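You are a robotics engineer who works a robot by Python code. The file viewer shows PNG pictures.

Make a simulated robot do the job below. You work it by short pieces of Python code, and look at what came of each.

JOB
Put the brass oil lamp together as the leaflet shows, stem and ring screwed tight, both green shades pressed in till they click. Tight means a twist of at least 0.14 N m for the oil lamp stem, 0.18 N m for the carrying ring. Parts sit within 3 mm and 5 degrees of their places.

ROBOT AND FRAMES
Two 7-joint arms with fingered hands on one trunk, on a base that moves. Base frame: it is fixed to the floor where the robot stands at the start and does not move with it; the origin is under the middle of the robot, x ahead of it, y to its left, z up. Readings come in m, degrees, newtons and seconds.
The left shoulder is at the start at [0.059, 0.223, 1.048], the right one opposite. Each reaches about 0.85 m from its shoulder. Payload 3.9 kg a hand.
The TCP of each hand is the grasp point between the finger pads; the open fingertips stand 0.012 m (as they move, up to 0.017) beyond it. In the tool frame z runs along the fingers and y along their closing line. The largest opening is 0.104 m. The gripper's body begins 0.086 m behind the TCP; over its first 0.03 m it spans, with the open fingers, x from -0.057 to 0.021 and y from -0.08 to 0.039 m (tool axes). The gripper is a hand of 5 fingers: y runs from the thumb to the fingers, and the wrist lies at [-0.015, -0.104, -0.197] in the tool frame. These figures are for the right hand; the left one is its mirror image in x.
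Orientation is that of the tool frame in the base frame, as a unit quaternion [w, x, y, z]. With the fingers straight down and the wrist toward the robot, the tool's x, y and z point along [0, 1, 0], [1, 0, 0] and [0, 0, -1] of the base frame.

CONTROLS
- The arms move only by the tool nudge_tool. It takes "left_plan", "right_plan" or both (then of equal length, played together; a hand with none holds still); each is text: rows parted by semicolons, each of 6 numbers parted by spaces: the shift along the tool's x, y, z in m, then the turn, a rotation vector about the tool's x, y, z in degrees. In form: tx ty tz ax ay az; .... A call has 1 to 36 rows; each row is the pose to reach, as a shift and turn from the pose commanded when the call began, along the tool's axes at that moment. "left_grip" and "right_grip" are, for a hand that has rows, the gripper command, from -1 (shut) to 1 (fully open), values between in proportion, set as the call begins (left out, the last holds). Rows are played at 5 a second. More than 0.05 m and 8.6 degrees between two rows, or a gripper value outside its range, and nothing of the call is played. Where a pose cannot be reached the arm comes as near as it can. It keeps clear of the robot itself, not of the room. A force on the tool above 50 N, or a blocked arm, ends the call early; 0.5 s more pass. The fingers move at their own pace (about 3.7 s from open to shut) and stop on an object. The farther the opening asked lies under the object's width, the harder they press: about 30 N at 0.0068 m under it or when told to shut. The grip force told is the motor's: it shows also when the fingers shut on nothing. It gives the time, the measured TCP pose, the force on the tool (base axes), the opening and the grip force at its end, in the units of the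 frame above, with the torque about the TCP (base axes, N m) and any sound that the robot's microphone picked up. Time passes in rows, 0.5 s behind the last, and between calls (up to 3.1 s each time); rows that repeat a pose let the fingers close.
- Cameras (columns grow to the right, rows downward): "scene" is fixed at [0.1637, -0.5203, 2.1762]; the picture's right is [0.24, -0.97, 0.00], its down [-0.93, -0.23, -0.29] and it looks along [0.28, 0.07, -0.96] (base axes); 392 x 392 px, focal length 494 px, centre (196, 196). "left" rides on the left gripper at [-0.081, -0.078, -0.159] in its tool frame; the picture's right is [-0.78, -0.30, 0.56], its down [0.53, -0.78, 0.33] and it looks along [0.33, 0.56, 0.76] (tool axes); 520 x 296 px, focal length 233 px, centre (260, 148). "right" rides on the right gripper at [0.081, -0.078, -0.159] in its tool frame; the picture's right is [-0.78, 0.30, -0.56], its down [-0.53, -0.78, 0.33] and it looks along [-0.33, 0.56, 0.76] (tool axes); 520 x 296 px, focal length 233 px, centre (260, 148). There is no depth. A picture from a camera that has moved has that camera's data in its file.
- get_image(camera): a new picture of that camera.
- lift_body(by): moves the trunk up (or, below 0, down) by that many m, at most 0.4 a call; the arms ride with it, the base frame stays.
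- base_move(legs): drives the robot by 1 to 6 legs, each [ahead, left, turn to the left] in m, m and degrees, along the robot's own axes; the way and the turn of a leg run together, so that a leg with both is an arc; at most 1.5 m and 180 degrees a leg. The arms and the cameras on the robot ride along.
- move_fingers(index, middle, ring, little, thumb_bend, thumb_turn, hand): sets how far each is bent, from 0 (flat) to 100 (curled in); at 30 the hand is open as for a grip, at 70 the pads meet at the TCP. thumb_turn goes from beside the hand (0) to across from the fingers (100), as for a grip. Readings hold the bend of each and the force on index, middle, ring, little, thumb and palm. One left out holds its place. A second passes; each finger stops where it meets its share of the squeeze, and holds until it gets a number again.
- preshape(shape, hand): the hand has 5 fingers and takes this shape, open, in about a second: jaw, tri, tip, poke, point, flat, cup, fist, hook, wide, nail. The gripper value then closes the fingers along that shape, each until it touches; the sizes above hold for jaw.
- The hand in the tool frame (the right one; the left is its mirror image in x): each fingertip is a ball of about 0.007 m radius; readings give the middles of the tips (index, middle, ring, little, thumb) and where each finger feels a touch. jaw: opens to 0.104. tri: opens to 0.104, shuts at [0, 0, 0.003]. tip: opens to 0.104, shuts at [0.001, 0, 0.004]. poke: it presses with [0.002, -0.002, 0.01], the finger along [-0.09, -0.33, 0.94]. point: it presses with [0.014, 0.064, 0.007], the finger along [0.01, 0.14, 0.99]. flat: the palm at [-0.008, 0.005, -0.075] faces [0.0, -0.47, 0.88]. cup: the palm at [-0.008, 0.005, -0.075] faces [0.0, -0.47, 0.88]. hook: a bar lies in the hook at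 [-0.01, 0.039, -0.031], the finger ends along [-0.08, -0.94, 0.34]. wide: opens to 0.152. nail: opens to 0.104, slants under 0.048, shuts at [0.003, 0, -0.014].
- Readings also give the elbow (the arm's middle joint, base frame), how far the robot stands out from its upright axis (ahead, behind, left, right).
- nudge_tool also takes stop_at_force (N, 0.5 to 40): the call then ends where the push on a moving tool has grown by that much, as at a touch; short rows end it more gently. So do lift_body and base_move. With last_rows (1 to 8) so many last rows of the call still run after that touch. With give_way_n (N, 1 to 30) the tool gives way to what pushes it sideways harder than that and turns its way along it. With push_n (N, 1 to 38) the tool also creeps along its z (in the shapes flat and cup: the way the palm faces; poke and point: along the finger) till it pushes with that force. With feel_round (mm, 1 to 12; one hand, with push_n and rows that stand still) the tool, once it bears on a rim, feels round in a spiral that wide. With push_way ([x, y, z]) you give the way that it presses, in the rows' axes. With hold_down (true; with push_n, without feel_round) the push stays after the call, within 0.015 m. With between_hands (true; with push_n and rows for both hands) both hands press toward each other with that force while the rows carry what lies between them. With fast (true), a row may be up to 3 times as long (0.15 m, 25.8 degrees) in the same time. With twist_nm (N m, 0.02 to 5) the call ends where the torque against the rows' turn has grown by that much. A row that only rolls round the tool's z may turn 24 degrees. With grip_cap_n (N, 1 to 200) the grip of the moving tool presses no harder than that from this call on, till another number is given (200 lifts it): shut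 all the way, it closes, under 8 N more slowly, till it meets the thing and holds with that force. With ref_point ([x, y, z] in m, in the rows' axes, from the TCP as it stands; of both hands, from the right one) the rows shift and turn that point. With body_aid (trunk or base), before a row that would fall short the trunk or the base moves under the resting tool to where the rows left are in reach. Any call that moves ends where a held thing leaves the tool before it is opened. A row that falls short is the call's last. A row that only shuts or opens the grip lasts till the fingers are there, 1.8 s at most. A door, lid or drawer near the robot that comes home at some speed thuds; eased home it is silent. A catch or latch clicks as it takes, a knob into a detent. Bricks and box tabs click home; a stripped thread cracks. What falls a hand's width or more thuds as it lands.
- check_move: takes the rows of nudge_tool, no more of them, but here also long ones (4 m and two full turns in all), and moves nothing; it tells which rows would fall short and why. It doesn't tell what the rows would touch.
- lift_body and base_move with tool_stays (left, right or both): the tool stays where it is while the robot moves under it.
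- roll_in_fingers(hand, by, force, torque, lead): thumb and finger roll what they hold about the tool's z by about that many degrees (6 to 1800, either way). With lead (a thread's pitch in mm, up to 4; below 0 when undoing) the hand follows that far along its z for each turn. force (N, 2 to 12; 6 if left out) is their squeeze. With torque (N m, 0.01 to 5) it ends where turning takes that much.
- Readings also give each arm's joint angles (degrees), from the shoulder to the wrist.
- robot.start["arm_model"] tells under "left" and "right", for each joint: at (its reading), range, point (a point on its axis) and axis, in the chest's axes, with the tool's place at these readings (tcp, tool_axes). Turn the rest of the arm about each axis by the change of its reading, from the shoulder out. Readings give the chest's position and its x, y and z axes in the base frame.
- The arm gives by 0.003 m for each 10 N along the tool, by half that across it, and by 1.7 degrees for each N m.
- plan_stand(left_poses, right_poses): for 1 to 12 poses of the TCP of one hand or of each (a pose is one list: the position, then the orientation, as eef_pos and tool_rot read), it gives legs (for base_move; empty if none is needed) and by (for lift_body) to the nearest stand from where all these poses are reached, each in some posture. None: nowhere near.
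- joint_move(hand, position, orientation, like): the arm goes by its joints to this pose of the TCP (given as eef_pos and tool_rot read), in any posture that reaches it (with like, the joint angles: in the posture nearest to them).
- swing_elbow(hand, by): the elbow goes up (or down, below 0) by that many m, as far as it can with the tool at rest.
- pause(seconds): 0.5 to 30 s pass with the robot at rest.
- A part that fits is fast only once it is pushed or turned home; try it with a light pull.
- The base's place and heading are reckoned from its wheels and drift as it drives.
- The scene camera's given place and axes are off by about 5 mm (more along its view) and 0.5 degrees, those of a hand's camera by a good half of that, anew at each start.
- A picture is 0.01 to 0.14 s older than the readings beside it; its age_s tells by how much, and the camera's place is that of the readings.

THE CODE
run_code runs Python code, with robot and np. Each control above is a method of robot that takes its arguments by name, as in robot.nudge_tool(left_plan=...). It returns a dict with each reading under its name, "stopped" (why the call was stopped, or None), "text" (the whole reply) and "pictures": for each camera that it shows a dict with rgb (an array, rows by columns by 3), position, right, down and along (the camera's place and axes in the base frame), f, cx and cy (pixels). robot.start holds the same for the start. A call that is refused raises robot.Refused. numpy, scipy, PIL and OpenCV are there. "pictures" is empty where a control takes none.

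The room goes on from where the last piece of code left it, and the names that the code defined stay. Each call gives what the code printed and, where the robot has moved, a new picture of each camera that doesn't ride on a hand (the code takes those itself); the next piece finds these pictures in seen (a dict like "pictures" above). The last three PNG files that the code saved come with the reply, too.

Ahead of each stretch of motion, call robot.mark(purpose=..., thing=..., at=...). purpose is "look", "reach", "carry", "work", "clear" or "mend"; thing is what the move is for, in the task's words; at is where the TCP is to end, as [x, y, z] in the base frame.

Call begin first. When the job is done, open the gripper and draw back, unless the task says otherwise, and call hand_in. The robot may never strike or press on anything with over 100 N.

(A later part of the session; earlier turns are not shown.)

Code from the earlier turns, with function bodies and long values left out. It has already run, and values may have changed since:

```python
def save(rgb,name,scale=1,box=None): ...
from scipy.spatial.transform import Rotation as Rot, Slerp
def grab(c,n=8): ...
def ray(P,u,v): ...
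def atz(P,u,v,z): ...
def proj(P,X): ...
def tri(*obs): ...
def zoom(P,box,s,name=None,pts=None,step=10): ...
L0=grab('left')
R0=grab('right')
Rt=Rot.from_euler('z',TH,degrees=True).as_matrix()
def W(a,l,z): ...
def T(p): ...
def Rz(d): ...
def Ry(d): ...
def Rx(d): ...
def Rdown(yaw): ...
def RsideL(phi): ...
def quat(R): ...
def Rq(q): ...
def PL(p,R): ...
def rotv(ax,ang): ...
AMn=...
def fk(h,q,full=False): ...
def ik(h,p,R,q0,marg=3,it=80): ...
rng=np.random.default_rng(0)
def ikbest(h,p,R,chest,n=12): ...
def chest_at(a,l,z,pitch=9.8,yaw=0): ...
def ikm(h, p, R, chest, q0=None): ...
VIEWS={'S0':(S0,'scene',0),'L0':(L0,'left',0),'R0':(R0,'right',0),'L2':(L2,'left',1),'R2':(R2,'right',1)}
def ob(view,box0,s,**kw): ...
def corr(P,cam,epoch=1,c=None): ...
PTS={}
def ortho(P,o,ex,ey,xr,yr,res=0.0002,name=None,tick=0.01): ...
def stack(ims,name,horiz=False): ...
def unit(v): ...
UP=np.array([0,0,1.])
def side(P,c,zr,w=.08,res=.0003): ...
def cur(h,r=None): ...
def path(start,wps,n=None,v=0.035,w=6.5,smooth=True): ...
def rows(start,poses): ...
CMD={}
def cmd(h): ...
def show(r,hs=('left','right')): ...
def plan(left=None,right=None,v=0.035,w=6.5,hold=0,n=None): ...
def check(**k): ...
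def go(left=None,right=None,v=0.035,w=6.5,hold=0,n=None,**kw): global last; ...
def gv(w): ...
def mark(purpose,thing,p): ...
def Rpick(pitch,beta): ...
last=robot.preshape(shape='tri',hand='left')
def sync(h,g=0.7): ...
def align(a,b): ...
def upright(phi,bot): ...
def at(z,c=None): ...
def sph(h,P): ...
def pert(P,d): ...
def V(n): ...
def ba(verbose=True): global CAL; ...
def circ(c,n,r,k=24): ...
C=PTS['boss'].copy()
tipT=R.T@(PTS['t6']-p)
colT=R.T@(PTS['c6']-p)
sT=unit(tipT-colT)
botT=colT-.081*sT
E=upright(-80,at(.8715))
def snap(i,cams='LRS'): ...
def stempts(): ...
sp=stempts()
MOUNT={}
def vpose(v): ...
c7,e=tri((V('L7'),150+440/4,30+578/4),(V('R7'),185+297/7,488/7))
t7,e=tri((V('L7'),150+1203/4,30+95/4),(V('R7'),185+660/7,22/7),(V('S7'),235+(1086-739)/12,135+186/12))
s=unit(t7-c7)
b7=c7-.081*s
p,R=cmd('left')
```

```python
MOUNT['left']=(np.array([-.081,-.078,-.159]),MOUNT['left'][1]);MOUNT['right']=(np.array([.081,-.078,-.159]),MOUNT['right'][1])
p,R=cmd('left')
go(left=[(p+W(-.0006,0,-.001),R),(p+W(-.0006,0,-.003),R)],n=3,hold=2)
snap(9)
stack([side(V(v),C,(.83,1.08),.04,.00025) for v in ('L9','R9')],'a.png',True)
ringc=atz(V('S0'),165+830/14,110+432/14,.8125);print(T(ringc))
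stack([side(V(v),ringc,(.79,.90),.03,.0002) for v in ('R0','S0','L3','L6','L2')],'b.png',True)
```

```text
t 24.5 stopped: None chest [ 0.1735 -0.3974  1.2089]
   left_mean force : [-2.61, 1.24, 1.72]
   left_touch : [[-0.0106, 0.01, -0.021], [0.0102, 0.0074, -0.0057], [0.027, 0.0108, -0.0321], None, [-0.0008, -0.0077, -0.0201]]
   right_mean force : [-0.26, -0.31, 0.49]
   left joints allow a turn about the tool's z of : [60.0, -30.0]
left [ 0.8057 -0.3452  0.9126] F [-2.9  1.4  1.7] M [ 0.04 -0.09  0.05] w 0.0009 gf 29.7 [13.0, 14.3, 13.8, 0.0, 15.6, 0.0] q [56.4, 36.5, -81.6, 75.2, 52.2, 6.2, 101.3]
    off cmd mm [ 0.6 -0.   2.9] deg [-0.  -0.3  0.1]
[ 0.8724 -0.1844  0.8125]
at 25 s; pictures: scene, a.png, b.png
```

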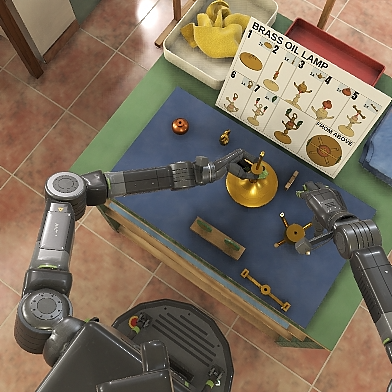

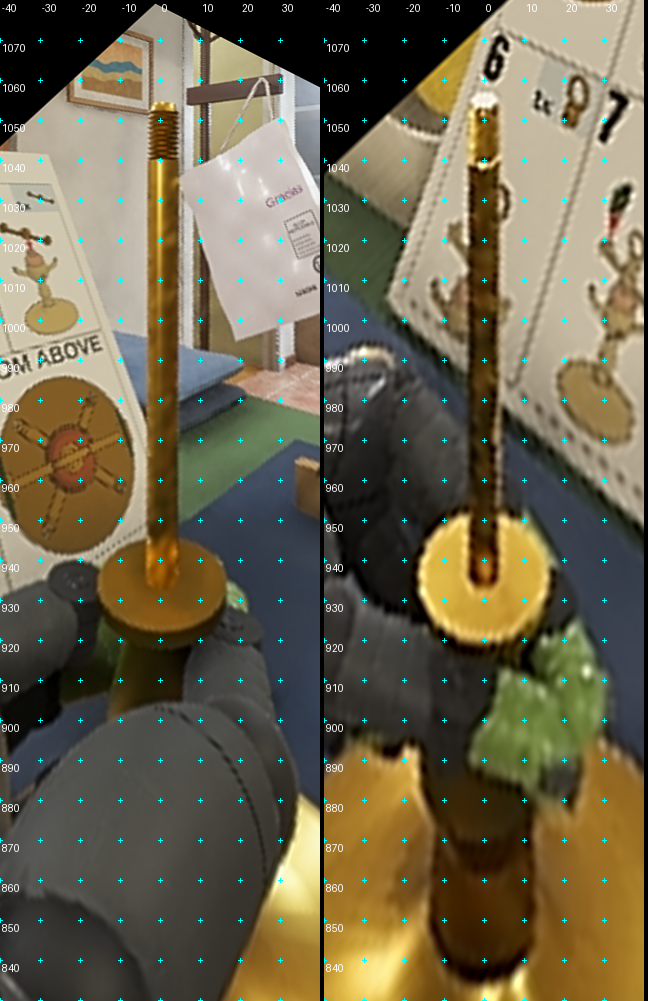

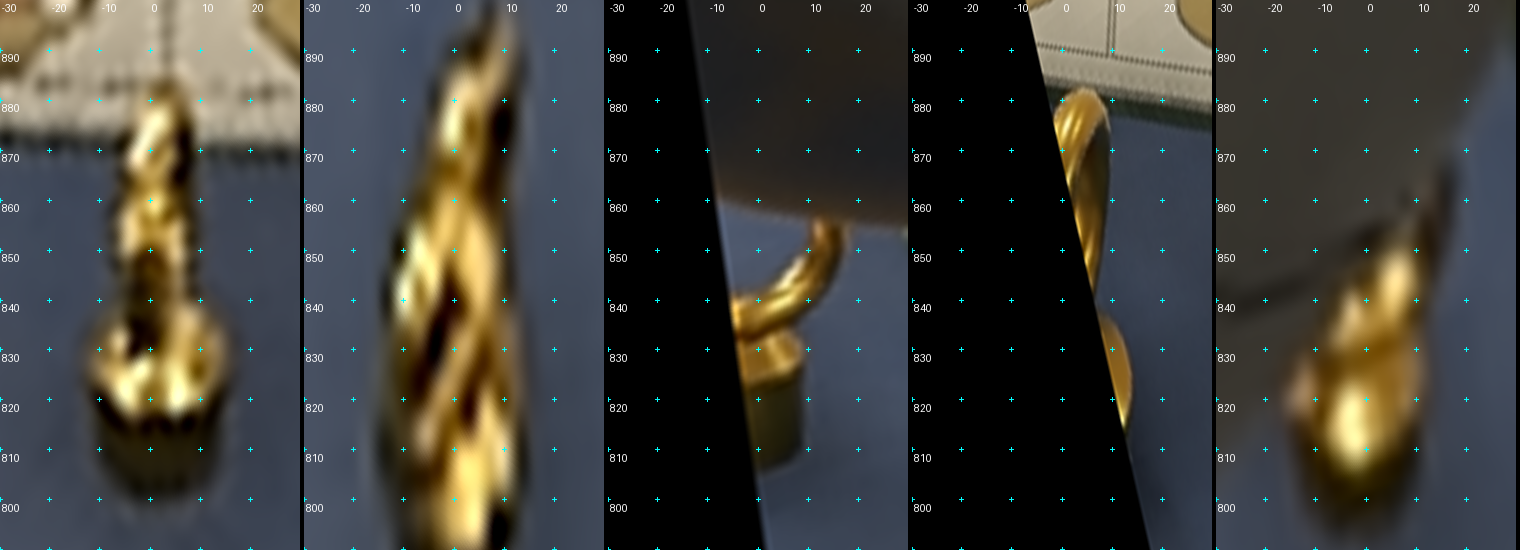

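```python
def chest(r=None):
    r=r or last;return np.array(r['chest position']),np.array(r['chest axes']).T
def family(h,P,n=60):
    cp,cR=chest();pl=cR.T@(P[0]-cp);Rl=cR.T@P[1];m=AMn[h];out=[]
    for k in range(n):
        q,e=ik(h,pl,Rl,rng.uniform(m['rng'][:,0],m['rng'][:,1])*.8,it=40,marg=1)
        if e<1e-3: out.append((np.minimum(q-m['rng'][:,0],m['rng'][:,1]-q).min(),q,T(cp+cR@fk(h,q,True)[2][3])))
    return sorted(out,key=lambda x:-x[0])
for yaw in (40,70):
    print(yaw)
    for mg,q,e in [f for f in family('right',(W(.79,-.37,1.11),Rdown(yaw))) if f[1][5]<0][:12]: print(round(mg),q.round(),e.round(2))
q0=np.array(last['right_joint angles']);cp,cR=chest()
F=[f for f in family('right',(W(.79,-.37,1.11),Rdown(50))) if f[1][5]<0];q1=F[0][1];print(q1.round())
for t in np.linspace(0,1,11):
    p,R,pts,_=fk('right',q0+(q1-q0)*t,True);print(T(cp+cR@p),T(cR@R[:,2]).round(2),T(cp+cR@pts[3]).round(2))
check(right=[(W(.76,-.45,1.1),Rdown(50)),(at(1.09),Rdown(50)),(at(1.03),Rdown(50))])
```

```text
40
37 [ 99.  14. -85.  68.  86. -63.  16.] [ 0.53 -0.68  1.26]
37 [106.  14. -98.  68.  96. -56.  16.] [ 0.52 -0.68  1.29]
35 [ 114.   12. -111.   68.  108.  -48.   14.] [ 0.51 -0.67  1.33]
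34 [ 90.  11. -68.  68.  71. -74.  14.] [ 0.54 -0.67  1.21]
34 [ 88.  11. -65.  68.  69. -75.  13.] [ 0.54 -0.67  1.2 ]
33 [ 87.  10. -63.  68.  67. -77.  12.] [ 0.54 -0.66  1.2 ]
33 [ 115.   11. -114.   68.  112.  -46.   13.] [ 0.51 -0.67  1.34]
31 [ 116.   11. -116.   68.  114.  -45.   12.] [ 0.51 -0.66  1.34]
30 [ 82.   7. -53.  68.  60. -82.  10.] [ 0.54 -0.65  1.17]
30 [ 117.   10. -117.   68.  115.  -45.   12.] [ 0.51 -0.66  1.34]
28 [ 80.   5. -48.  68.  55. -85.   8.] [ 0.53 -0.64  1.16]
26 [ 77.   3. -42.  68.  49. -88.   5.] [ 0.53 -0.62  1.14]
70
33 [ 97.  10. -82.  52. 107. -69. -30.] [ 0.53 -0.66  1.25]
33 [ 96.  10. -79.  52. 104. -70. -29.] [ 0.53 -0.66  1.24]
32 [ 95.   9. -77.  52. 102. -71. -29.] [ 0.54 -0.65  1.24]
32 [ 107.    9. -104.   52.  129.  -60.  -35.] [ 0.53 -0.65  1.29]
29 [ 88.   6. -59.  52.  85. -79. -29.] [ 0.54 -0.64  1.2 ]
29 [ 88.   6. -58.  52.  84. -80. -29.] [ 0.54 -0.64  1.2 ]
29 [ 88.   6. -57.  52.  84. -80. -29.] [ 0.54 -0.64  1.2 ]
27 [ 85.   4. -50.  52.  77. -83. -29.] [ 0.54 -0.63  1.19]
24 [ 82.   1. -41.  52.  68. -88. -31.] [ 0.54 -0.61  1.17]
23 [ 81.   0. -38.  52.  66. -89. -31.] [ 0.54 -0.61  1.17]
22 [ 80.  -1. -36.  52.  63. -90. -31.] [ 0.54 -0.61  1.16]
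19 [ 79.  -4. -28.  52.  56. -93. -33.] [ 0.53 -0.59  1.16]
[102.  14. -91.  64.  99. -59.   0.]
[ 0.7381 -0.4975  1.0338] [ 0.  0. -1.] [ 0.47 -0.79  1.32]
[ 0.7742 -0.6901  1.1036] [ 0.11 -0.1  -0.99] [ 0.39 -0.85  1.35]
[ 0.7433 -0.8541  1.1417] [ 0.15 -0.1  -0.98] [ 0.31 -0.9   1.35]
[ 0.6898 -0.9593  1.1212] [ 0.17  0.01 -0.99] [ 0.25 -0.93  1.3 ]
[ 0.6603 -0.9887  1.0557] [ 0.18  0.19 -0.96] [ 0.23 -0.95  1.23]
[ 0.6756 -0.9426  0.9846] [ 0.16  0.39 -0.91] [ 0.25 -0.94  1.16]
[ 0.7236 -0.837   0.9464] [ 0.09  0.55 -0.83] [ 0.3  -0.92  1.11]
[ 0.7734 -0.6993  0.9552] [-0.04  0.6  -0.8 ] [ 0.38 -0.87  1.09]
[ 0.7999 -0.5601  0.9987] [-0.14  0.52 -0.84] [ 0.46 -0.82  1.12]
[ 0.8001 -0.4454  1.0543] [-0.15  0.31 -0.94] [ 0.51 -0.75  1.19]
[ 0.7899 -0.37    1.1099] [ 0.  0. -1.] [ 0.53 -0.68  1.27]
[10] right hand would fall short: row 2, 3, 4, 5, 6, 7, 8, 9, 10 (row 2: joint 1, 2 at its end (1 is at the shoulder); short by 0.028 m and 0.0 degrees; another posture of the arm reaches the last pose; with body_aid the robot looks for a place from which the rows are in reach)
right fingertips at the last pose, as now bent (base frame): [[0.687, -0.555, 1.027], [0.696, -0.569, 1.026], [0.704, -0.584, 1.03], [0.709, -0.598, 1.049], [0.587, -0.617, 1.028]]
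at 25 s; pictures: scene
```

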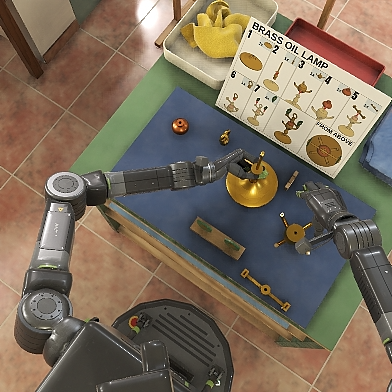

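```python
from scipy.optimize import minimize
tgt=(at(1.10),Rdown(50))
q1,e=ik('right',cR.T@(tgt[0]-cp),cR.T@tgt[1],[92,8,-70,55,82,-68,0]);print(q1.round(),e)
def jpath(h,qa,qb,n=9):
    out=[]
    for t in np.linspace(0,1,n):
        p,R=fk(h,qa+(qb-qa)*t);out.append((cp+cR@p,cR@R))
    return out
def cost(qm):
    c=0
    for qa,qb in ((q0,qm),(qm,q1)):
        P=jpath('right',qa,qb);ps=np.array([x[0] for x in P])
        c+=np.linalg.norm(np.diff(ps,axis=0),axis=1).sum()+.15*sum(Rot.from_matrix(a[1].T@b[1]).magnitude() for a,b in zip(P,P[1:]))
        c+=50*(np.clip(min(ps[0,2],ps[-1,2])-.02-ps[:,2],0,1)**2).sum()+50*(np.clip(1.03-ps[:,2],0,1)**2).sum()
        d=np.linalg.norm(ps[:,:2]-C[:2],axis=1);c+=100*(np.clip(1.10-ps[:,2],0,1)**2*(d<.15)).sum()
    return c
m=AMn['right'];s=minimize(cost,[15,90,-10,120,80,-60,20],bounds=[(a+8,b-8) for a,b in m['rng']],method='L-BFGS-B',options=dict(eps=.2,maxiter=60));qm=s.x;print(qm.round(),s.fun)
for qa,qb in ((q0,qm),(qm,q1)):
    for p,R in jpath('right',qa,qb): print(T(p),T(R[:,2]).round(2),T(R[:,1]).round(2))
```

```text
[ 92.   3. -72.  52.  81. -68.  -2.] 3.2391885690594625e-05
[ 30.  74.   0. 136.  91. -65.   5.] 1.159021800102026
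[ 0.7381 -0.4975  1.0338] [ 0.  0. -1.] [0.65 0.76 0.  ]
[ 0.7317 -0.5871  1.0787] [ 0.06 -0.09 -0.99] [ 0.72  0.69 -0.02]
[ 0.7076 -0.6595  1.1133] [ 0.09 -0.13 -0.99] [ 0.79  0.62 -0.01]
[ 0.674  -0.7097  1.1333] [ 0.11 -0.13 -0.99] [0.83 0.55 0.02]
[ 0.6398 -0.7351  1.1399] [ 0.13 -0.1  -0.99] [0.85 0.52 0.06]
[ 0.6112 -0.7356  1.1383] [ 0.16 -0.04 -0.99] [0.85 0.51 0.12]
[ 0.5901 -0.7138  1.1356] [ 0.2   0.04 -0.98] [0.82 0.54 0.19]
[ 0.5743 -0.6745  1.1379] [ 0.25  0.11 -0.96] [0.76 0.6  0.26]
[ 0.5587 -0.6238  1.148 ] [ 0.31  0.17 -0.93] [0.65 0.68 0.34]
[ 0.5587 -0.6238  1.148 ] [ 0.31  0.17 -0.93] [0.65 0.68 0.34]
[ 0.609  -0.6201  1.1483] [ 0.26  0.31 -0.91] [0.69 0.6  0.4 ]
[ 0.657  -0.5997  1.1404] [ 0.2   0.41 -0.89] [0.71 0.56 0.42]
[ 0.6999 -0.5618  1.1289] [ 0.11  0.47 -0.88] [0.72 0.57 0.4 ]
[ 0.7347 -0.5104  1.1168] [ 0.03  0.47 -0.88] [0.72 0.61 0.35]
[ 0.7599 -0.4531  1.1059] [-0.04  0.42 -0.91] [0.7  0.66 0.27]
[ 0.7774 -0.3985  1.0973] [-0.07  0.32 -0.95] [0.67 0.72 0.19]
[ 0.7913 -0.3541  1.0936] [-0.06  0.17 -0.98] [0.65 0.76 0.09]
[ 0.8058 -0.3239  1.0999] [ 0.  0. -1.] [ 0.64  0.77 -0.  ]
at 25 s; pictures: none, as the robot has not moved
```

```python
pm,Rm_=fk('right',qm);pm=cp+cR@pm;Rm_=cR@Rm_
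mark('reach','oil lamp stem',tgt[0])
last=robot.joint_move(hand='right',position=[float(x) for x in pm],orientation=quat(Rm_),like=[float(x) for x in qm]);CMD.pop('right',None);show(last,['right'])
if not last['stopped'] and last['right_joint angles'][1]<100:
    last=robot.joint_move(hand='right',position=[float(x) for x in at(1.105)],orientation=quat(tgt[1]),like=[float(x) for x in q1]);CMD['right']=(at(1.105),tgt[1]);show(last)
snap(10)
stack([zoom(V('L10'),(0,0,520,296),2,step=20),zoom(V('R10'),(0,0,520,296),2,pts=list(PTS.values())+[at(1.056)],step=20)],'a.png')
```

```text
t 28.9 stopped: None chest [ 0.174  -0.3995  1.2082]
   left_touch : [[-0.0106, 0.0092, -0.0216], [0.0088, 0.0068, -0.0049], [0.0272, 0.0098, -0.0345], None, [-0.002, -0.0083, -0.0197]]
right [ 0.5587 -0.6238  1.1471] F [-0.8 -0.8 -0.2] M [-0.02 -0.02 -0.02] w 0.1037 gf 0.1 [0.1, 0.0, 0.0, 0.0, 0.1, 0.1] q [34.9, 80.5, -7.8, 136.4, 92.3, -57.8, 6.4]
t 32.8 stopped: None chest [ 0.1752 -0.3977  1.2082]
   left_touch : [[-0.0099, 0.0095, -0.0214], [0.01, 0.0084, -0.005], [0.027, 0.011, -0.033], None, [-0.0018, -0.0078, -0.0202]]
left [ 0.8062 -0.3451  0.9112] F [-0.4 -0.7  4.7] M [ 0.12 -0.1  -0.02] w 0.0008 gf 29.8 [11.6, 11.6, 11.5, 0.0, 14.3, 0.1] q [56.8, 36.5, -82.1, 75.3, 53.8, 6.2, 99.8]
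    off cmd mm [1.1 0.1 1.5] deg [ 0.2 -0.3 -0. ]
right [ 0.8041 -0.3235  1.1055] F [-0.7 -0.2 -0.2] M [ 0.01 -0.01  0.01] w 0.1037 gf 0.0 [0.0, 0.0, 0.0, 0.1, 0.0, 0.1] q [92.7, 2.6, -71.2, 52.5, 80.6, -68.7, -1.7]
    off cmd mm [-1.8  0.4  0.5] deg [ 0.1 -0.  -0.1]
at 33 s; pictures: scene, a.png
```

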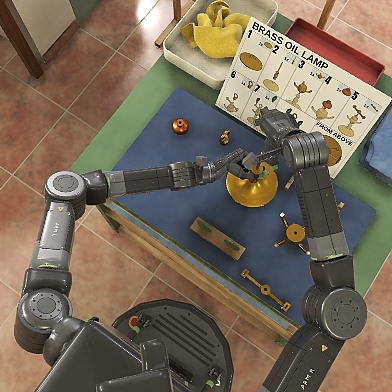

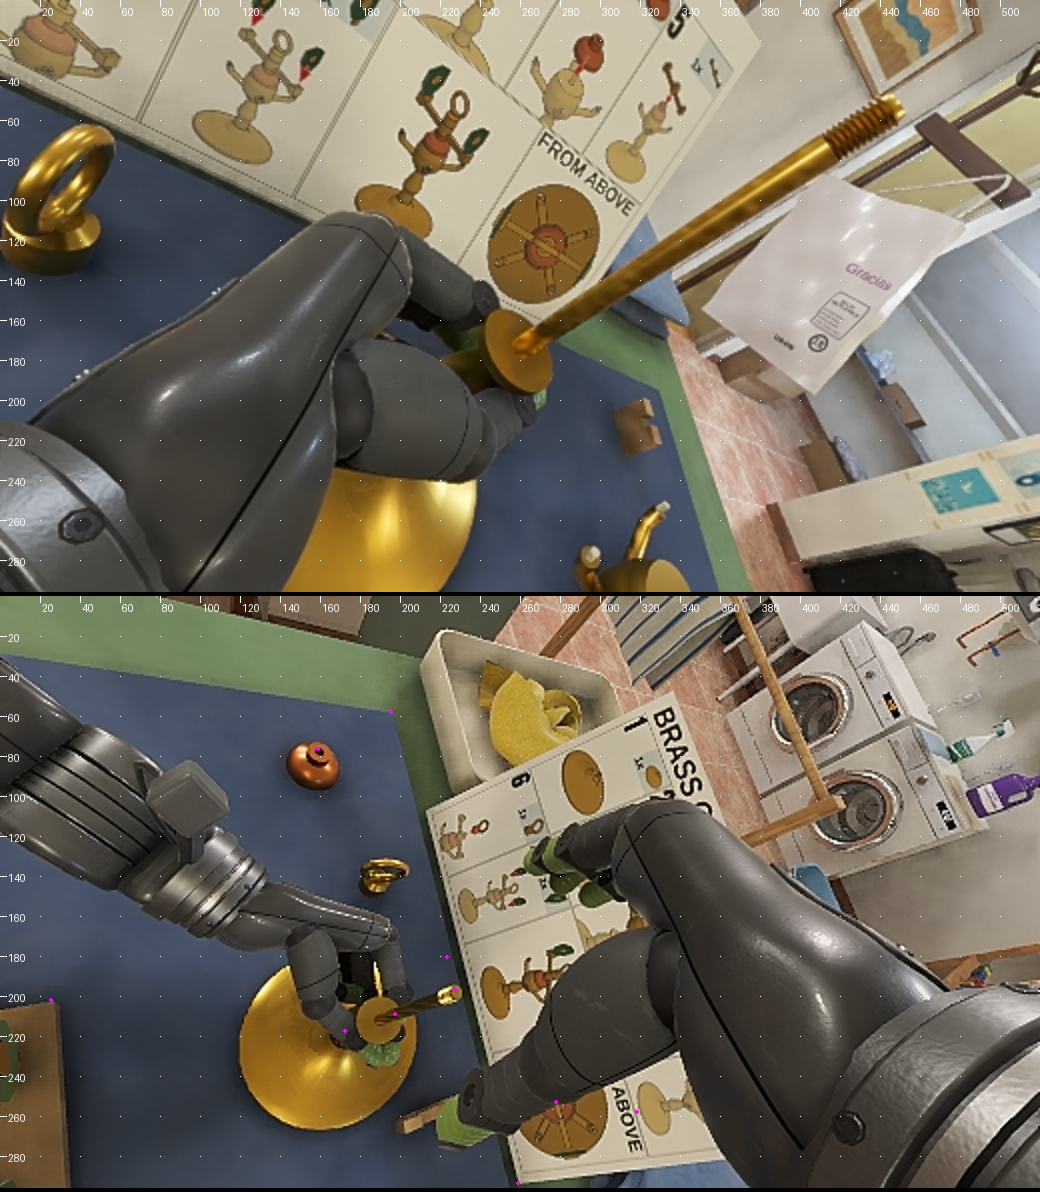

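```python
Rr=Rdown(50);pr=at(1.029)-Rr@np.array([.001,0,0])
mark('reach','oil lamp stem',pr)
last=robot.preshape(shape='tip',hand='right')
pl,Rl=cmd('left');n=12
a_r=path(cmd('right'),[(pr,Rr)],n)
back=-unit(Rl[:,2]*[1,1,0])
a_l=[(pl+UP*.002*min(1,(i+1)/3)+back*.012*max(0,(i-7)/4),Rl) for i in range(n)]
last=robot.nudge_tool(left_plan=rows((pl,Rl),a_l),right_plan=rows(cmd('right'),a_r),left_grip=gv(.06),right_grip=gv(.024))
CMD.update(left=a_l[-1],right=a_r[-1]);show(last);print(last['right_fingertips'])
snap(11)
stack([zoom(V('L11'),(0,0,520,296),2,step=20),zoom(V('R11'),(0,0,520,296),2,pts=[at(1.056)],step=20)],'a.png')
stack([side(V(v),C,(.90,1.08),.05,.0002) for v in ('L11','R11')],'b.png',True)
```

```text
t 38.5 stopped: None chest [ 0.1754 -0.3972  1.2083]
   left joints allow a turn about the tool's z of : [60.0, -20.0]
   right joints allow a turn about the tool's z of : [90.0, -30.0]
left [ 0.8031 -0.3323  0.9109] F [ 0.7  0.6 -0.2] M [-0.01 -0.01 -0.02] w 0.0605 gf 0.0 [0.0, 0.0, 0.0, 0.1, 0.0, 0.0] q [57.5, 38.3, -83.7, 76.2, 53.9, 7.3, 100.8]
    off cmd mm [-0.   1.1 -0.8] deg [ 0.2 -0.1 -0.1]
right [ 0.8071 -0.325   1.0292] F [-0.4 -0.1 -0.7] M [-0.01  0.03  0.  ] w 0.0219 gf 0.1 [0.0, 0.1, 0.1, 0.0, 0.0, 0.1] q [85.1, 4.1, -73.0, 55.7, 76.1, -63.0, -1.0]
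    off cmd mm [ 0.5 -0.5  0.2] deg [ 0.1 -0.  -0.1]
[[-0.0009, 0.0186, 0.0041], [-0.0091, -0.003, -0.047], [-0.0251, -0.0064, -0.0546], [-0.037, -0.0077, -0.0609], [0.0005, -0.0195, 0.0028]]
at 38 s; pictures: scene, a.png, b.png
```

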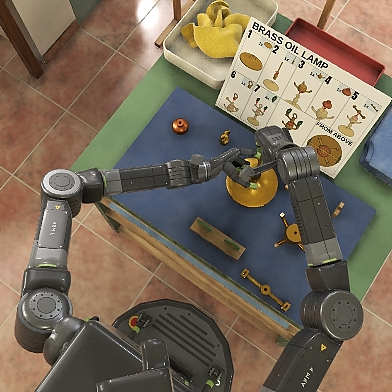

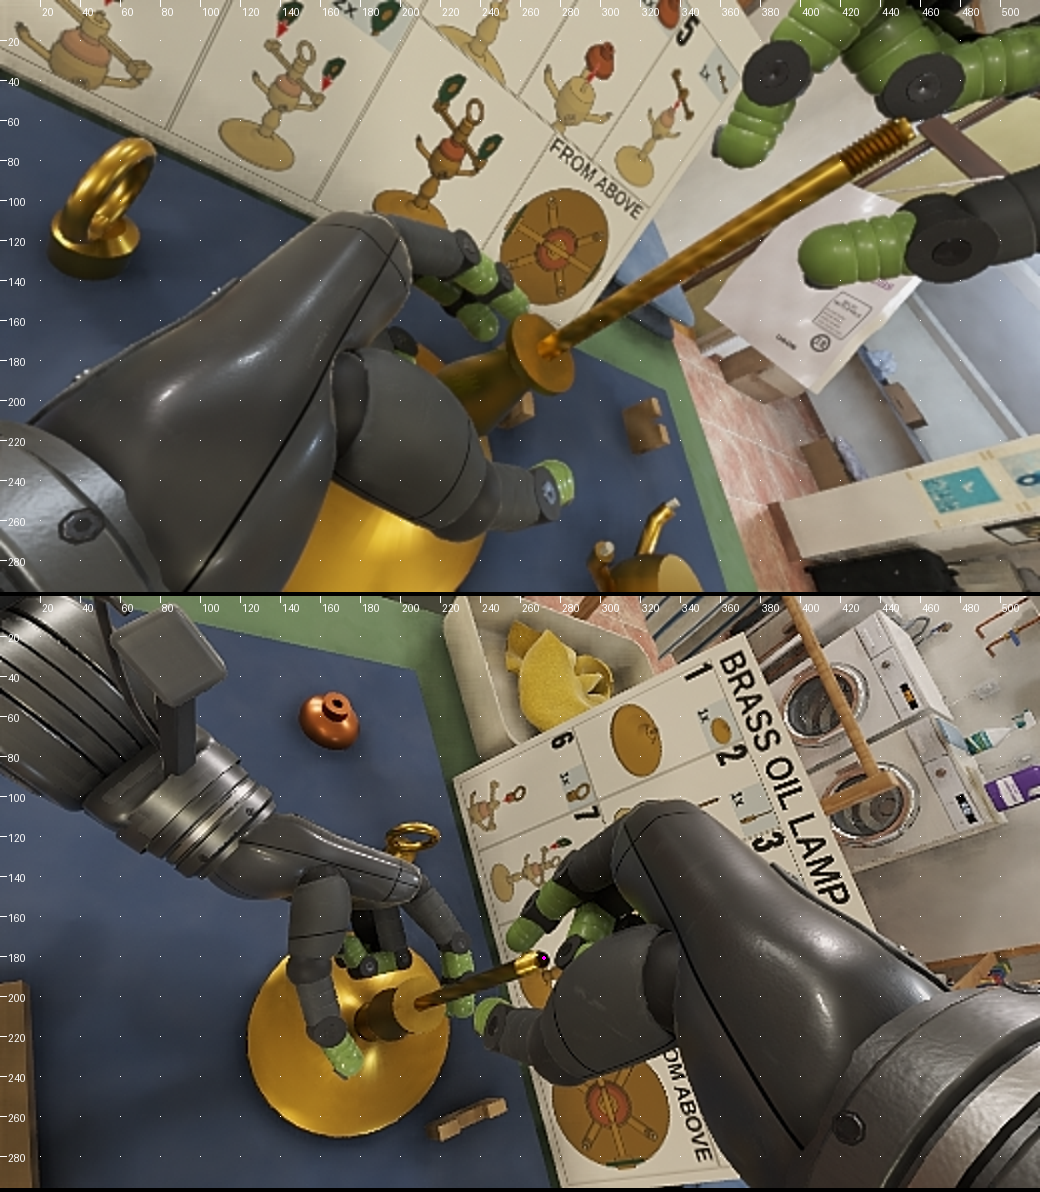

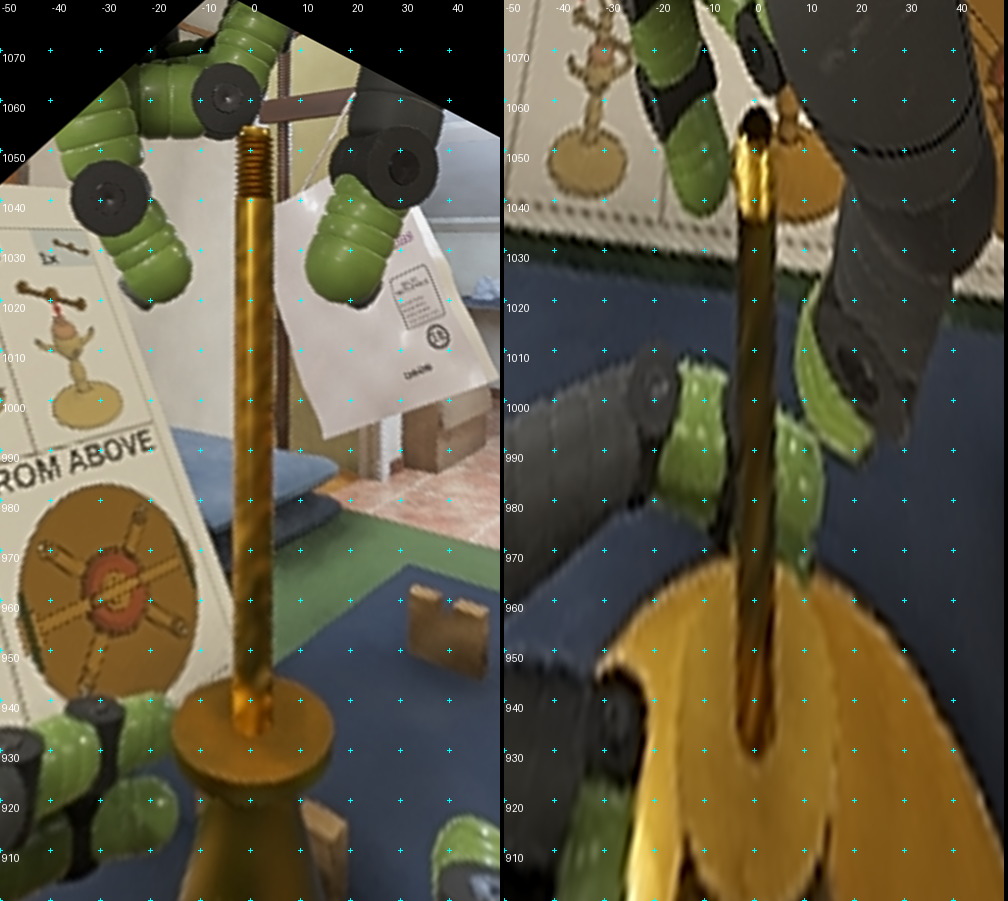

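```python
mark('work','oil lamp stem',pr-UP*.003)
last=robot.roll_in_fingers(hand='right',by=1080,force=8,torque=0.22,lead=1.25);CMD.pop('right',None);show(last)
snap(12)
stack([side(V(v),C,(.84,1.08),.04,.00022) for v in ('L11','L12','R12')],'b.png',True)
```

```text
t 84.7 stopped: the grip shut on nothing chest [ 0.1755 -0.3973  1.2083]
   left_mean force : [0.07, 0.02, 0.0]
   right_mean force : [-0.09, -0.39, 0.35]
   right_touch : [[0.0022, 0.0033, 0.004], None, None, None, [0.001, -0.0039, 0.0022]]
   fingers rolled : 407.0
   strokes : 7
left [ 0.8049 -0.3329  0.9115] F [ 0.6 -0.3 -0.2] M [ 0.01  0.01 -0.03] w 0.0605 gf 0.0 [0.1, 0.0, 0.1, 0.1, 0.0, 0.1] q [57.7, 38.2, -84.0, 76.0, 53.9, 7.6, 101.0]
    off cmd mm [ 1.7  0.5 -0.2] deg [ 0.2 -0.1 -0.1]
right [ 0.8061 -0.325   1.0271] F [ 1.  -0.9 -0.4] M [0.   0.   0.03] w 0.0015 gf 8.8 [8.5, 0.1, 0.1, 0.0, 8.6, 0.1] q [77.6, 1.8, -59.8, 60.5, 55.6, -71.1, 10.9]
at 85 s; pictures: scene, b.png
```

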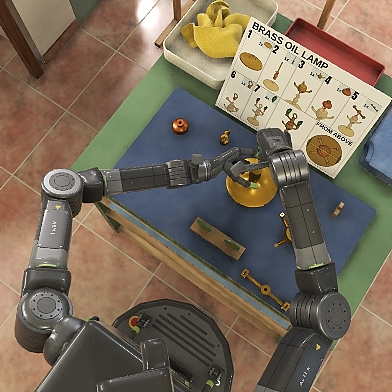

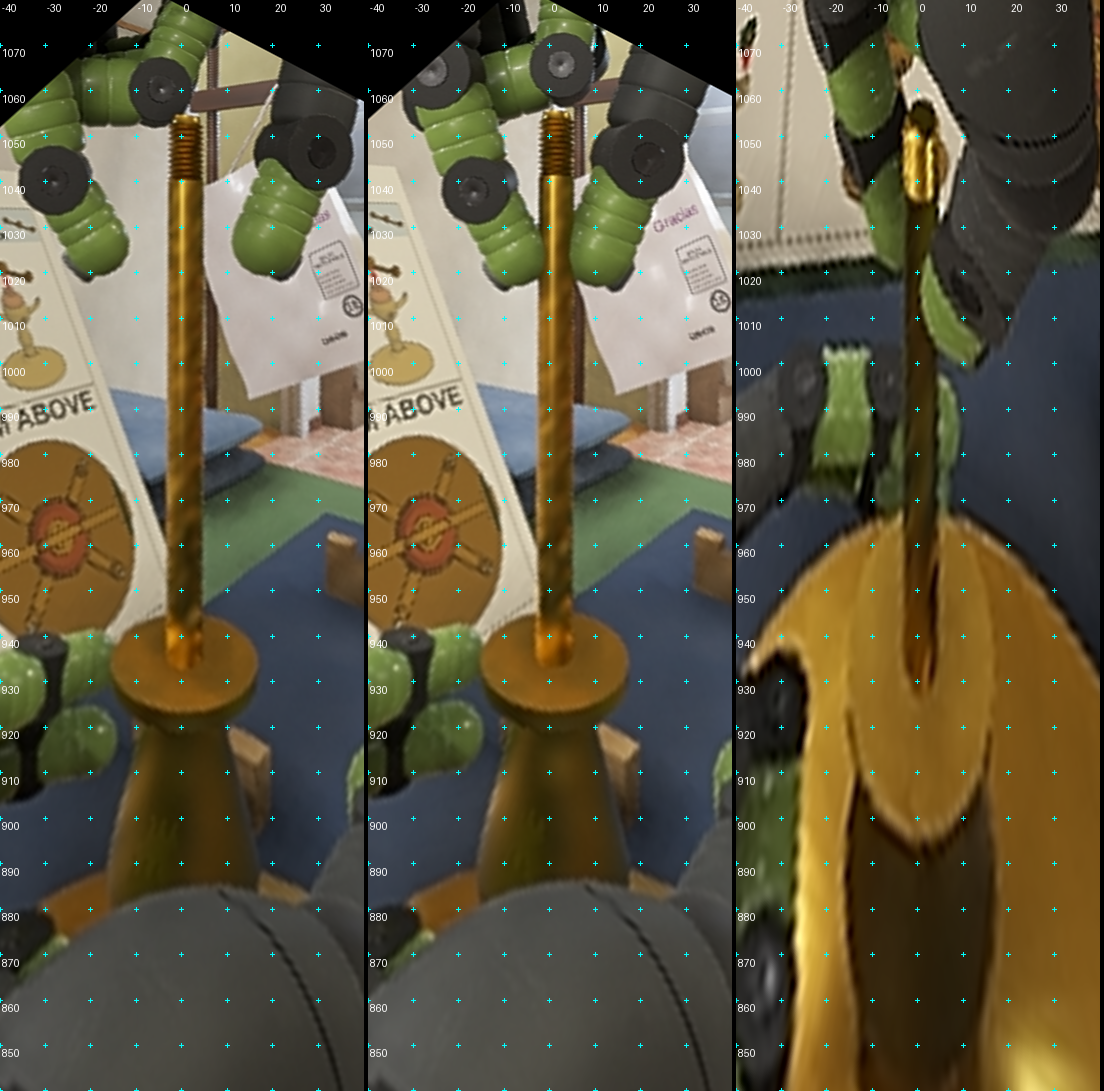

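```python
def enh(P,box,s,g=1.8):
    Q=dict(P);Q['rgb']=np.clip(P['rgb']*g,0,255);return zoom(Q,box,s)
stack([enh(V(v),(210,130,320,225),7) for v in ('L11','L12')],'a.png',True)
stack([enh(V(v),(340,45,470,145),6,1.2) for v in ('L11','L12')],'b.png',True)
print(last['text'])
```

```text
t: 84.7
left_eef_pos: [0.6342, -0.597, 0.9115]
left_tool_rot: [0.372, 0.572, 0.524, -0.511]
left_contact_force: [0.5, -0.5, -0.2]
left_mean force: [0.07, 0.02, 0.0]
left_torque: [0.01, 0.01, -0.03]
left_gripper_width: 0.0605
left_grasp_force: 0.0
left_shape: tri
left_bend: [47.0, 47.0, 95.0, 96.0, 47.0, 100.0]
left_finger forces: [0.1, 0.0, 0.1, 0.1, 0.0, 0.1]
left_fingertips: [[-0.0087, 0.037, 0.0038], [0.0089, 0.0367, 0.0039], [0.0254, -0.0067, -0.0546], [0.0358, -0.0095, -0.0619], [0.0004, -0.0379, 0.0035]]
left_joint angles: [57.7, 38.2, -84.0, 76.0, 53.9, 7.6, 101.0]
left_elbow: [0.4189, -0.1489, 1.0631]
right_eef_pos: [0.6381, -0.5901, 1.0271]
right_tool_rot: [0.001, 0.584, 0.812, 0.002]
right_contact_force: [0.6, -1.2, -0.4]
right_mean force: [-0.09, -0.39, 0.35]
right_torque: [0.0, 0.0, 0.03]
right_gripper_width: 0.0015
right_grasp_force: 8.8
right_shape: tip
right_bend: [68.0, 99.0, 100.0, 100.0, 70.0, 100.0]
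right_finger forces: [8.5, 0.1, 0.1, 0.0, 8.6, 0.1]
right_fingertips: [[0.0017, 0.0078, 0.0047], [-0.0082, -0.0026, -0.0564], [-0.0242, -0.0057, -0.0648], [-0.0362, -0.0058, -0.0691], [-0.0008, -0.0091, 0.0019]]
right_touch: [[0.0022, 0.0033, 0.004], -, -, -, [0.001, -0.0039, 0.0022]]
right_joint angles: [77.6, 1.8, -59.8, 60.5, 55.6, -71.1, 10.9]
right_elbow: [0.2788, -0.7668, 1.1422]
trunk travel left (down, up): [-0.323, 0.069]
robot x, y, heading: [0.0425, -0.4406, -21.2]
stands out: [0.668, 0.352, 0.482, 0.294]
chest position: [0.023, -0.4337, 1.2083]
chest axes: [[0.9321, -0.3617, -0.0208], [0.3618, 0.9323, -0.0011], [0.0198, -0.0065, 0.9998]]
fingers rolled: 407.0
strokes: 7
stopped: the grip shut on nothing
at 85 s; pictures: a.png, b.png
```

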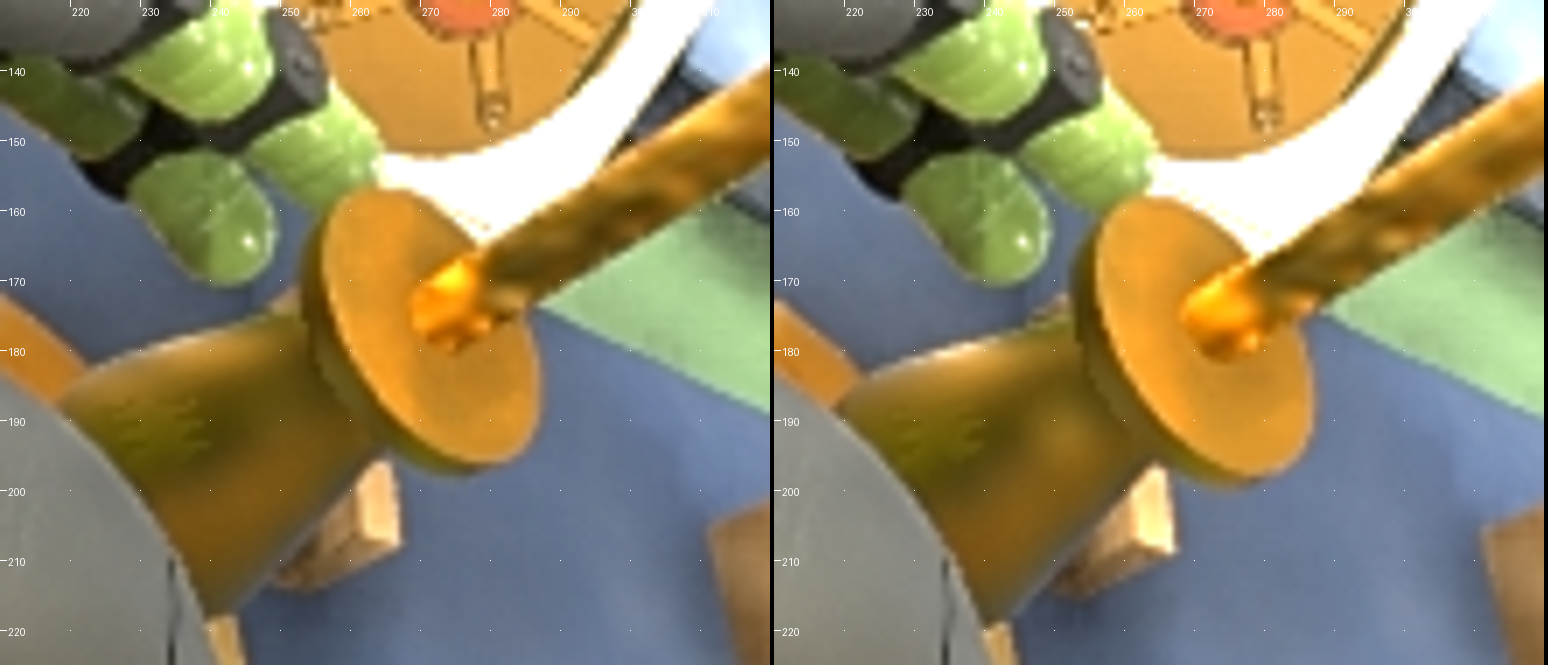

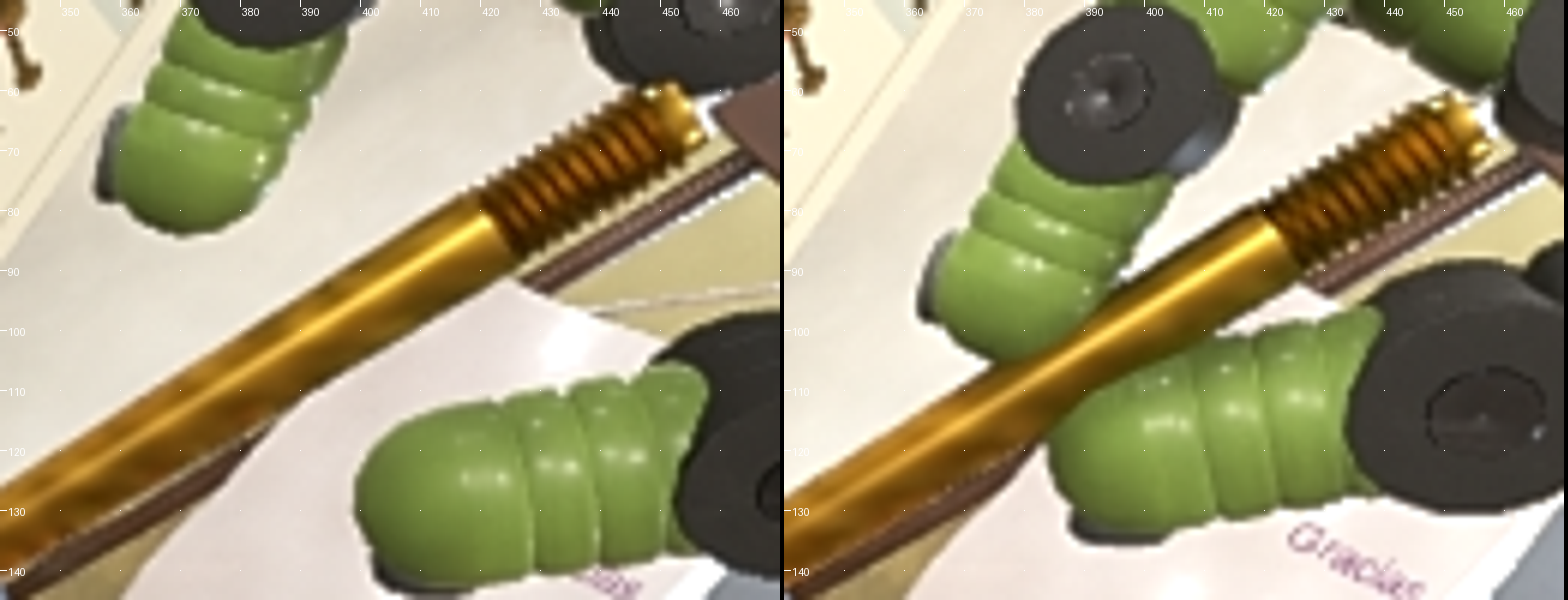

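```python
def RL(phi,tilt): return Rt@Rz(phi)@Ry(tilt)@np.array([[0,0,-1.],[0,1,0],[1,0,0]]).T
PIN=np.array([0,0,.003])
def PLs(phi,tilt=40,z=.891): 
    R=RL(phi,tilt);return at(z)-R@PIN,R
for tilt in (40,50):
    print('tilt',tilt)
    st=cmd('left')
    print(robot.check_move(left_plan=rows(st,[PLs(f,tilt) for f in range(-80,30,10)]))['text'].split('\n')[0])
    print(robot.check_move(left_plan=rows(st,[PLs(-80,tilt),PLs(-50,tilt)]+[PLs(f,tilt) for f in range(-40,-190,-10)]))['text'].split('\n')[0])
stack([side(V(v),PTS['font'],(.78,.90),.08,.0003) for v in ('R2','L10','R6')],'a.png',True)
```

```text
tilt 40
every row is in reach
left hand would fall short: row 12, 13, 14, 15, 16, 17 (row 12: the arm is stretched; short by 0.002 m and 5.0 degrees; no clear posture reaches the last pose from here; it does with the base 0.1 m ahead and 0.0 to the left and the trunk moved by -0.3; with body_aid the robot looks for a place from which the rows are in reach)
tilt 50
every row is in reach
left hand would fall short: row 13, 14, 15, 16, 17 (row 13: the arm is stretched; short by 0.001 m and 8.0 degrees; no clear posture reaches the last pose from here; it does with the base 0.1 m ahead and 0.0 to the left and the trunk moved by -0.3; with body_aid the robot looks for a place from which the rows are in reach)
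at 85 s; pictures: scene, a.png
```

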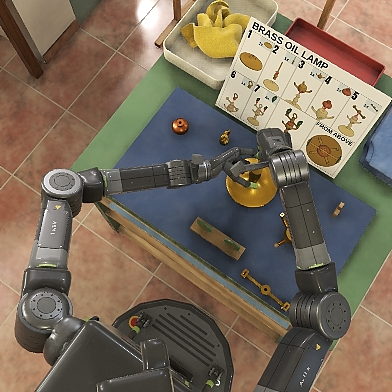

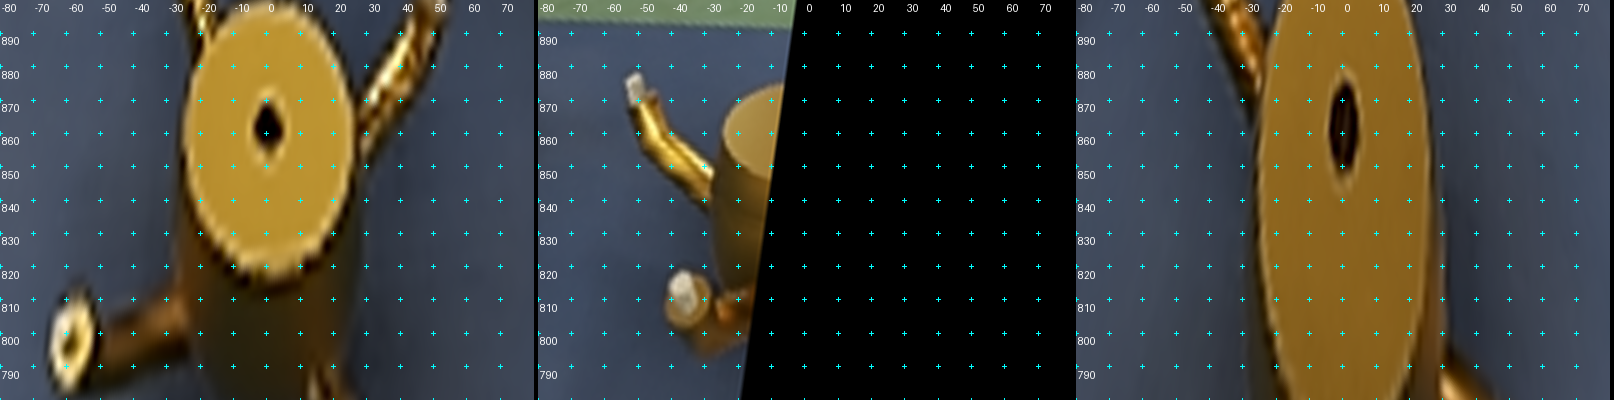

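```python
def play(left=None,right=None,**kw):
    global last
    hs={h:list(x) for h,x in (('left',left),('right',right)) if x is not None}
    n=max(len(x) for x in hs.values());quiet=kw.pop('quiet',False)
    a={h+'_plan':rows(cmd(h),x+[x[-1]]*(n-len(x))) for h,x in hs.items()}
    last=robot.nudge_tool(**a,**kw);CMD.update({h:x[-1] for h,x in hs.items()})
    if not quiet or last['stopped']: show(last,list(hs))
    if last['stopped'] or 'push_n' in kw or 'give_way_n' in kw:
        for h in hs: CMD.pop(h)
    return last
def clearance(la,ra):
    n=max(len(la),len(ra));la=la+[la[-1]]*(n-len(la));ra=ra+[ra[-1]]*(n-len(ra));out=[]
    for a,b in zip(la,ra):
        A,r1=sph('left',a);B,r2=sph('right',b);out.append((np.linalg.norm(A[:,None]-B,axis=2)-r1[:,None]-r2).min())
    return np.round(out,3)
sync('left',.5)
p,R=cmd('right')
ra=[(p,R)]*3+path((p,R),[(p+UP*.06,R),(W(.79,-.45,1.10),Rdown(30)),(W(.77,-.64,1.03),Rdown(25))],v=.04)
la=[cmd('left')]*6+path(cmd('left'),[PLs(-70,28,.90),PLs(-55,40)]+[PLs(f) for f in range(-45,11,5)],w=8,smooth=False)
print(clearance(la,ra),len(la),len(ra))
mark('work','oil lamp stem',la[-1][0])
play(left=la,right=ra,left_grip=gv(.046),right_grip=gv(.08))
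sync('left',.6);sync('right',.6)
snap(13)
stack([zoom(V('L13'),(0,0,520,296),2,pts=[at(.935),at(.891),at(1.055)],step=20),zoom(V('R13'),(0,0,520,296),2,pts=list(PTS.values()),step=20)],'a.png')
```

```text
[0.068 0.068 0.068 0.085 0.115 0.137 0.155 0.176 0.195 0.207 0.209 0.213 0.219 0.221 0.208 0.198 0.184 0.166 0.144 0.131] 20 14
t 91.5 stopped: None chest [ 0.1749 -0.4003  1.2081]
   left joints allow a turn about the tool's z of : [200.0, -30.0]
   right joints allow a turn about the tool's z of : [160.0, -90.0]
left [ 0.8046 -0.3249  0.8926] F [ 0.1  0.6 -0.2] M [ 0.04  0.   -0.03] w 0.0457 gf 0.0 [0.0, 0.1, 0.1, 0.0, 0.0, 0.1] q [45.0, -9.0, -46.8, 60.9, -34.0, -103.0, 151.9]
    off cmd mm [ 1.  -0.6 -0.3] deg [-0.3  0.3  0.2]
right [ 0.7723 -0.639   1.0289] F [ 1.   0.2 -0.2] M [ 0.02 -0.   -0.02] w 0.0797 gf 0.0 [0.0, 0.0, 0.0, 0.0, 0.1, 0.0] q [65.9, 43.2, -46.9, 89.0, 64.1, -77.0, 8.5]
    off cmd mm [ 2.3  1.  -1.1] deg [ 0.1 -0.   0.1]
at 91 s; pictures: scene, a.png
```

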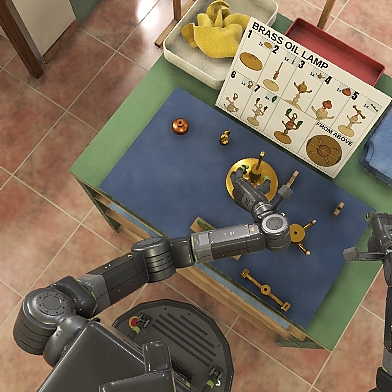

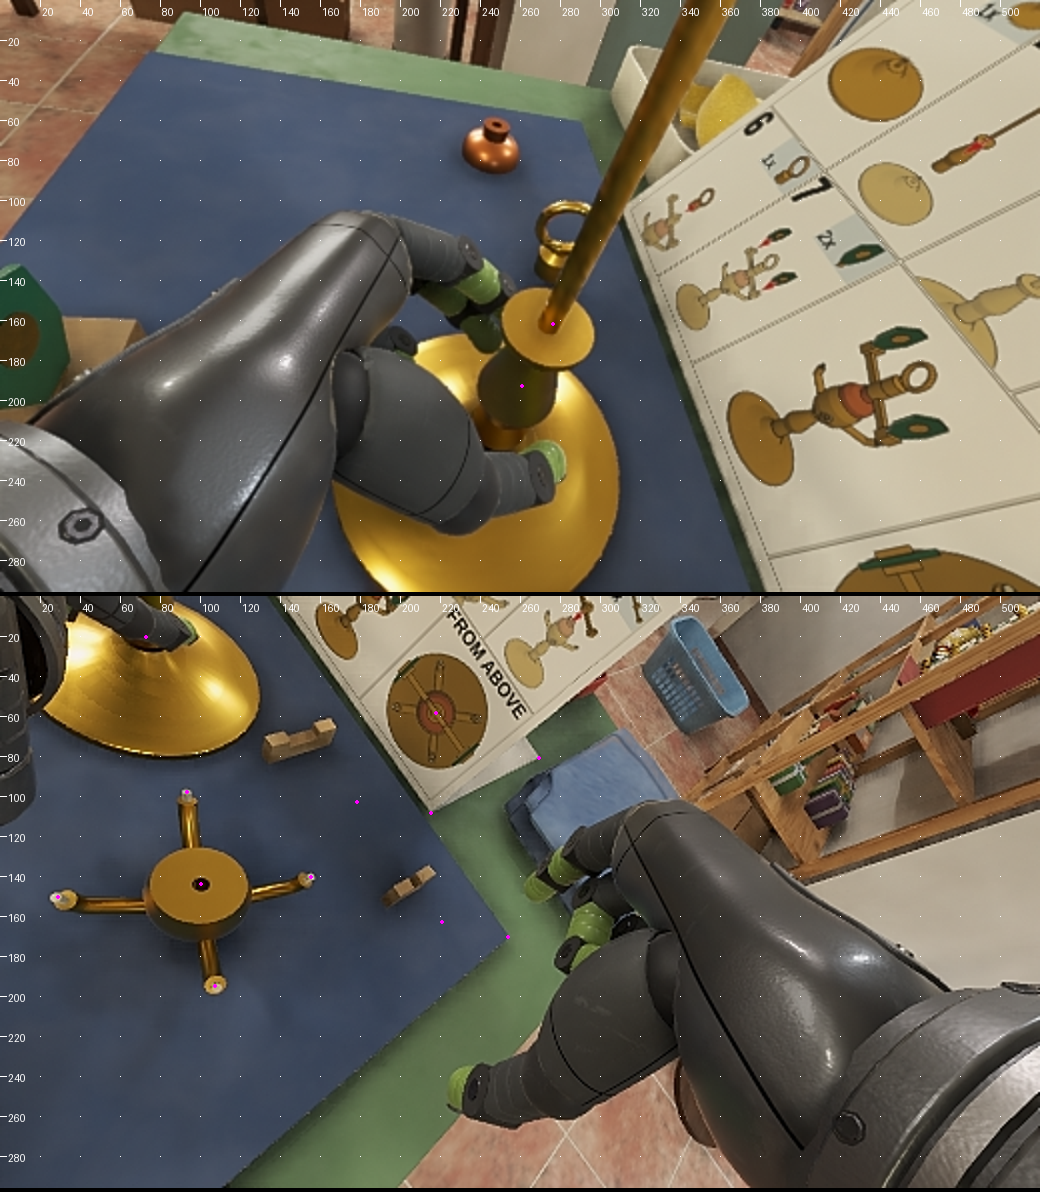

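```python
play(left=[PLs(10)]*3,left_grip=-1,grip_cap_n=18);print(last['left_fingertips'])
snap(14,'L')
stack([side(V(v),C,(.83,1.06),.04,.00025) for v in ('L13','L14')],'b.png',True)
```

```text
t 92.6 stopped: None chest [ 0.1747 -0.4001  1.2084]
   left_mean force : [0.15, 0.36, -0.21]
   left_touch : [[-0.0064, 0.014, 0.0037], [0.0069, 0.0146, 0.003], None, None, [0.0012, -0.0174, 0.0033]]
   right_mean force : [-0.33, -0.06, -0.23]
   left joints allow a turn about the tool's z of : [200.0, -30.0]
left [ 0.8029 -0.325   0.8924] F [-0.8  1.  -0.8] M [-0.02 -0.02  0.  ] w 0.0286 gf 12.6 [1.1, 0.4, 0.0, 0.1, 0.6, 0.0] q [45.4, -8.4, -48.5, 61.0, -32.8, -103.6, 152.9]
    off cmd mm [-0.7 -0.7 -0.5] deg [ 0.  -0.2  0.3]
[[-0.0085, 0.0197, 0.0039], [0.0084, 0.0208, 0.0039], [0.0254, -0.0067, -0.0546], [0.0358, -0.0095, -0.0619], [-0.0005, -0.0241, 0.0024]]
at 93 s; pictures: scene, b.png
```

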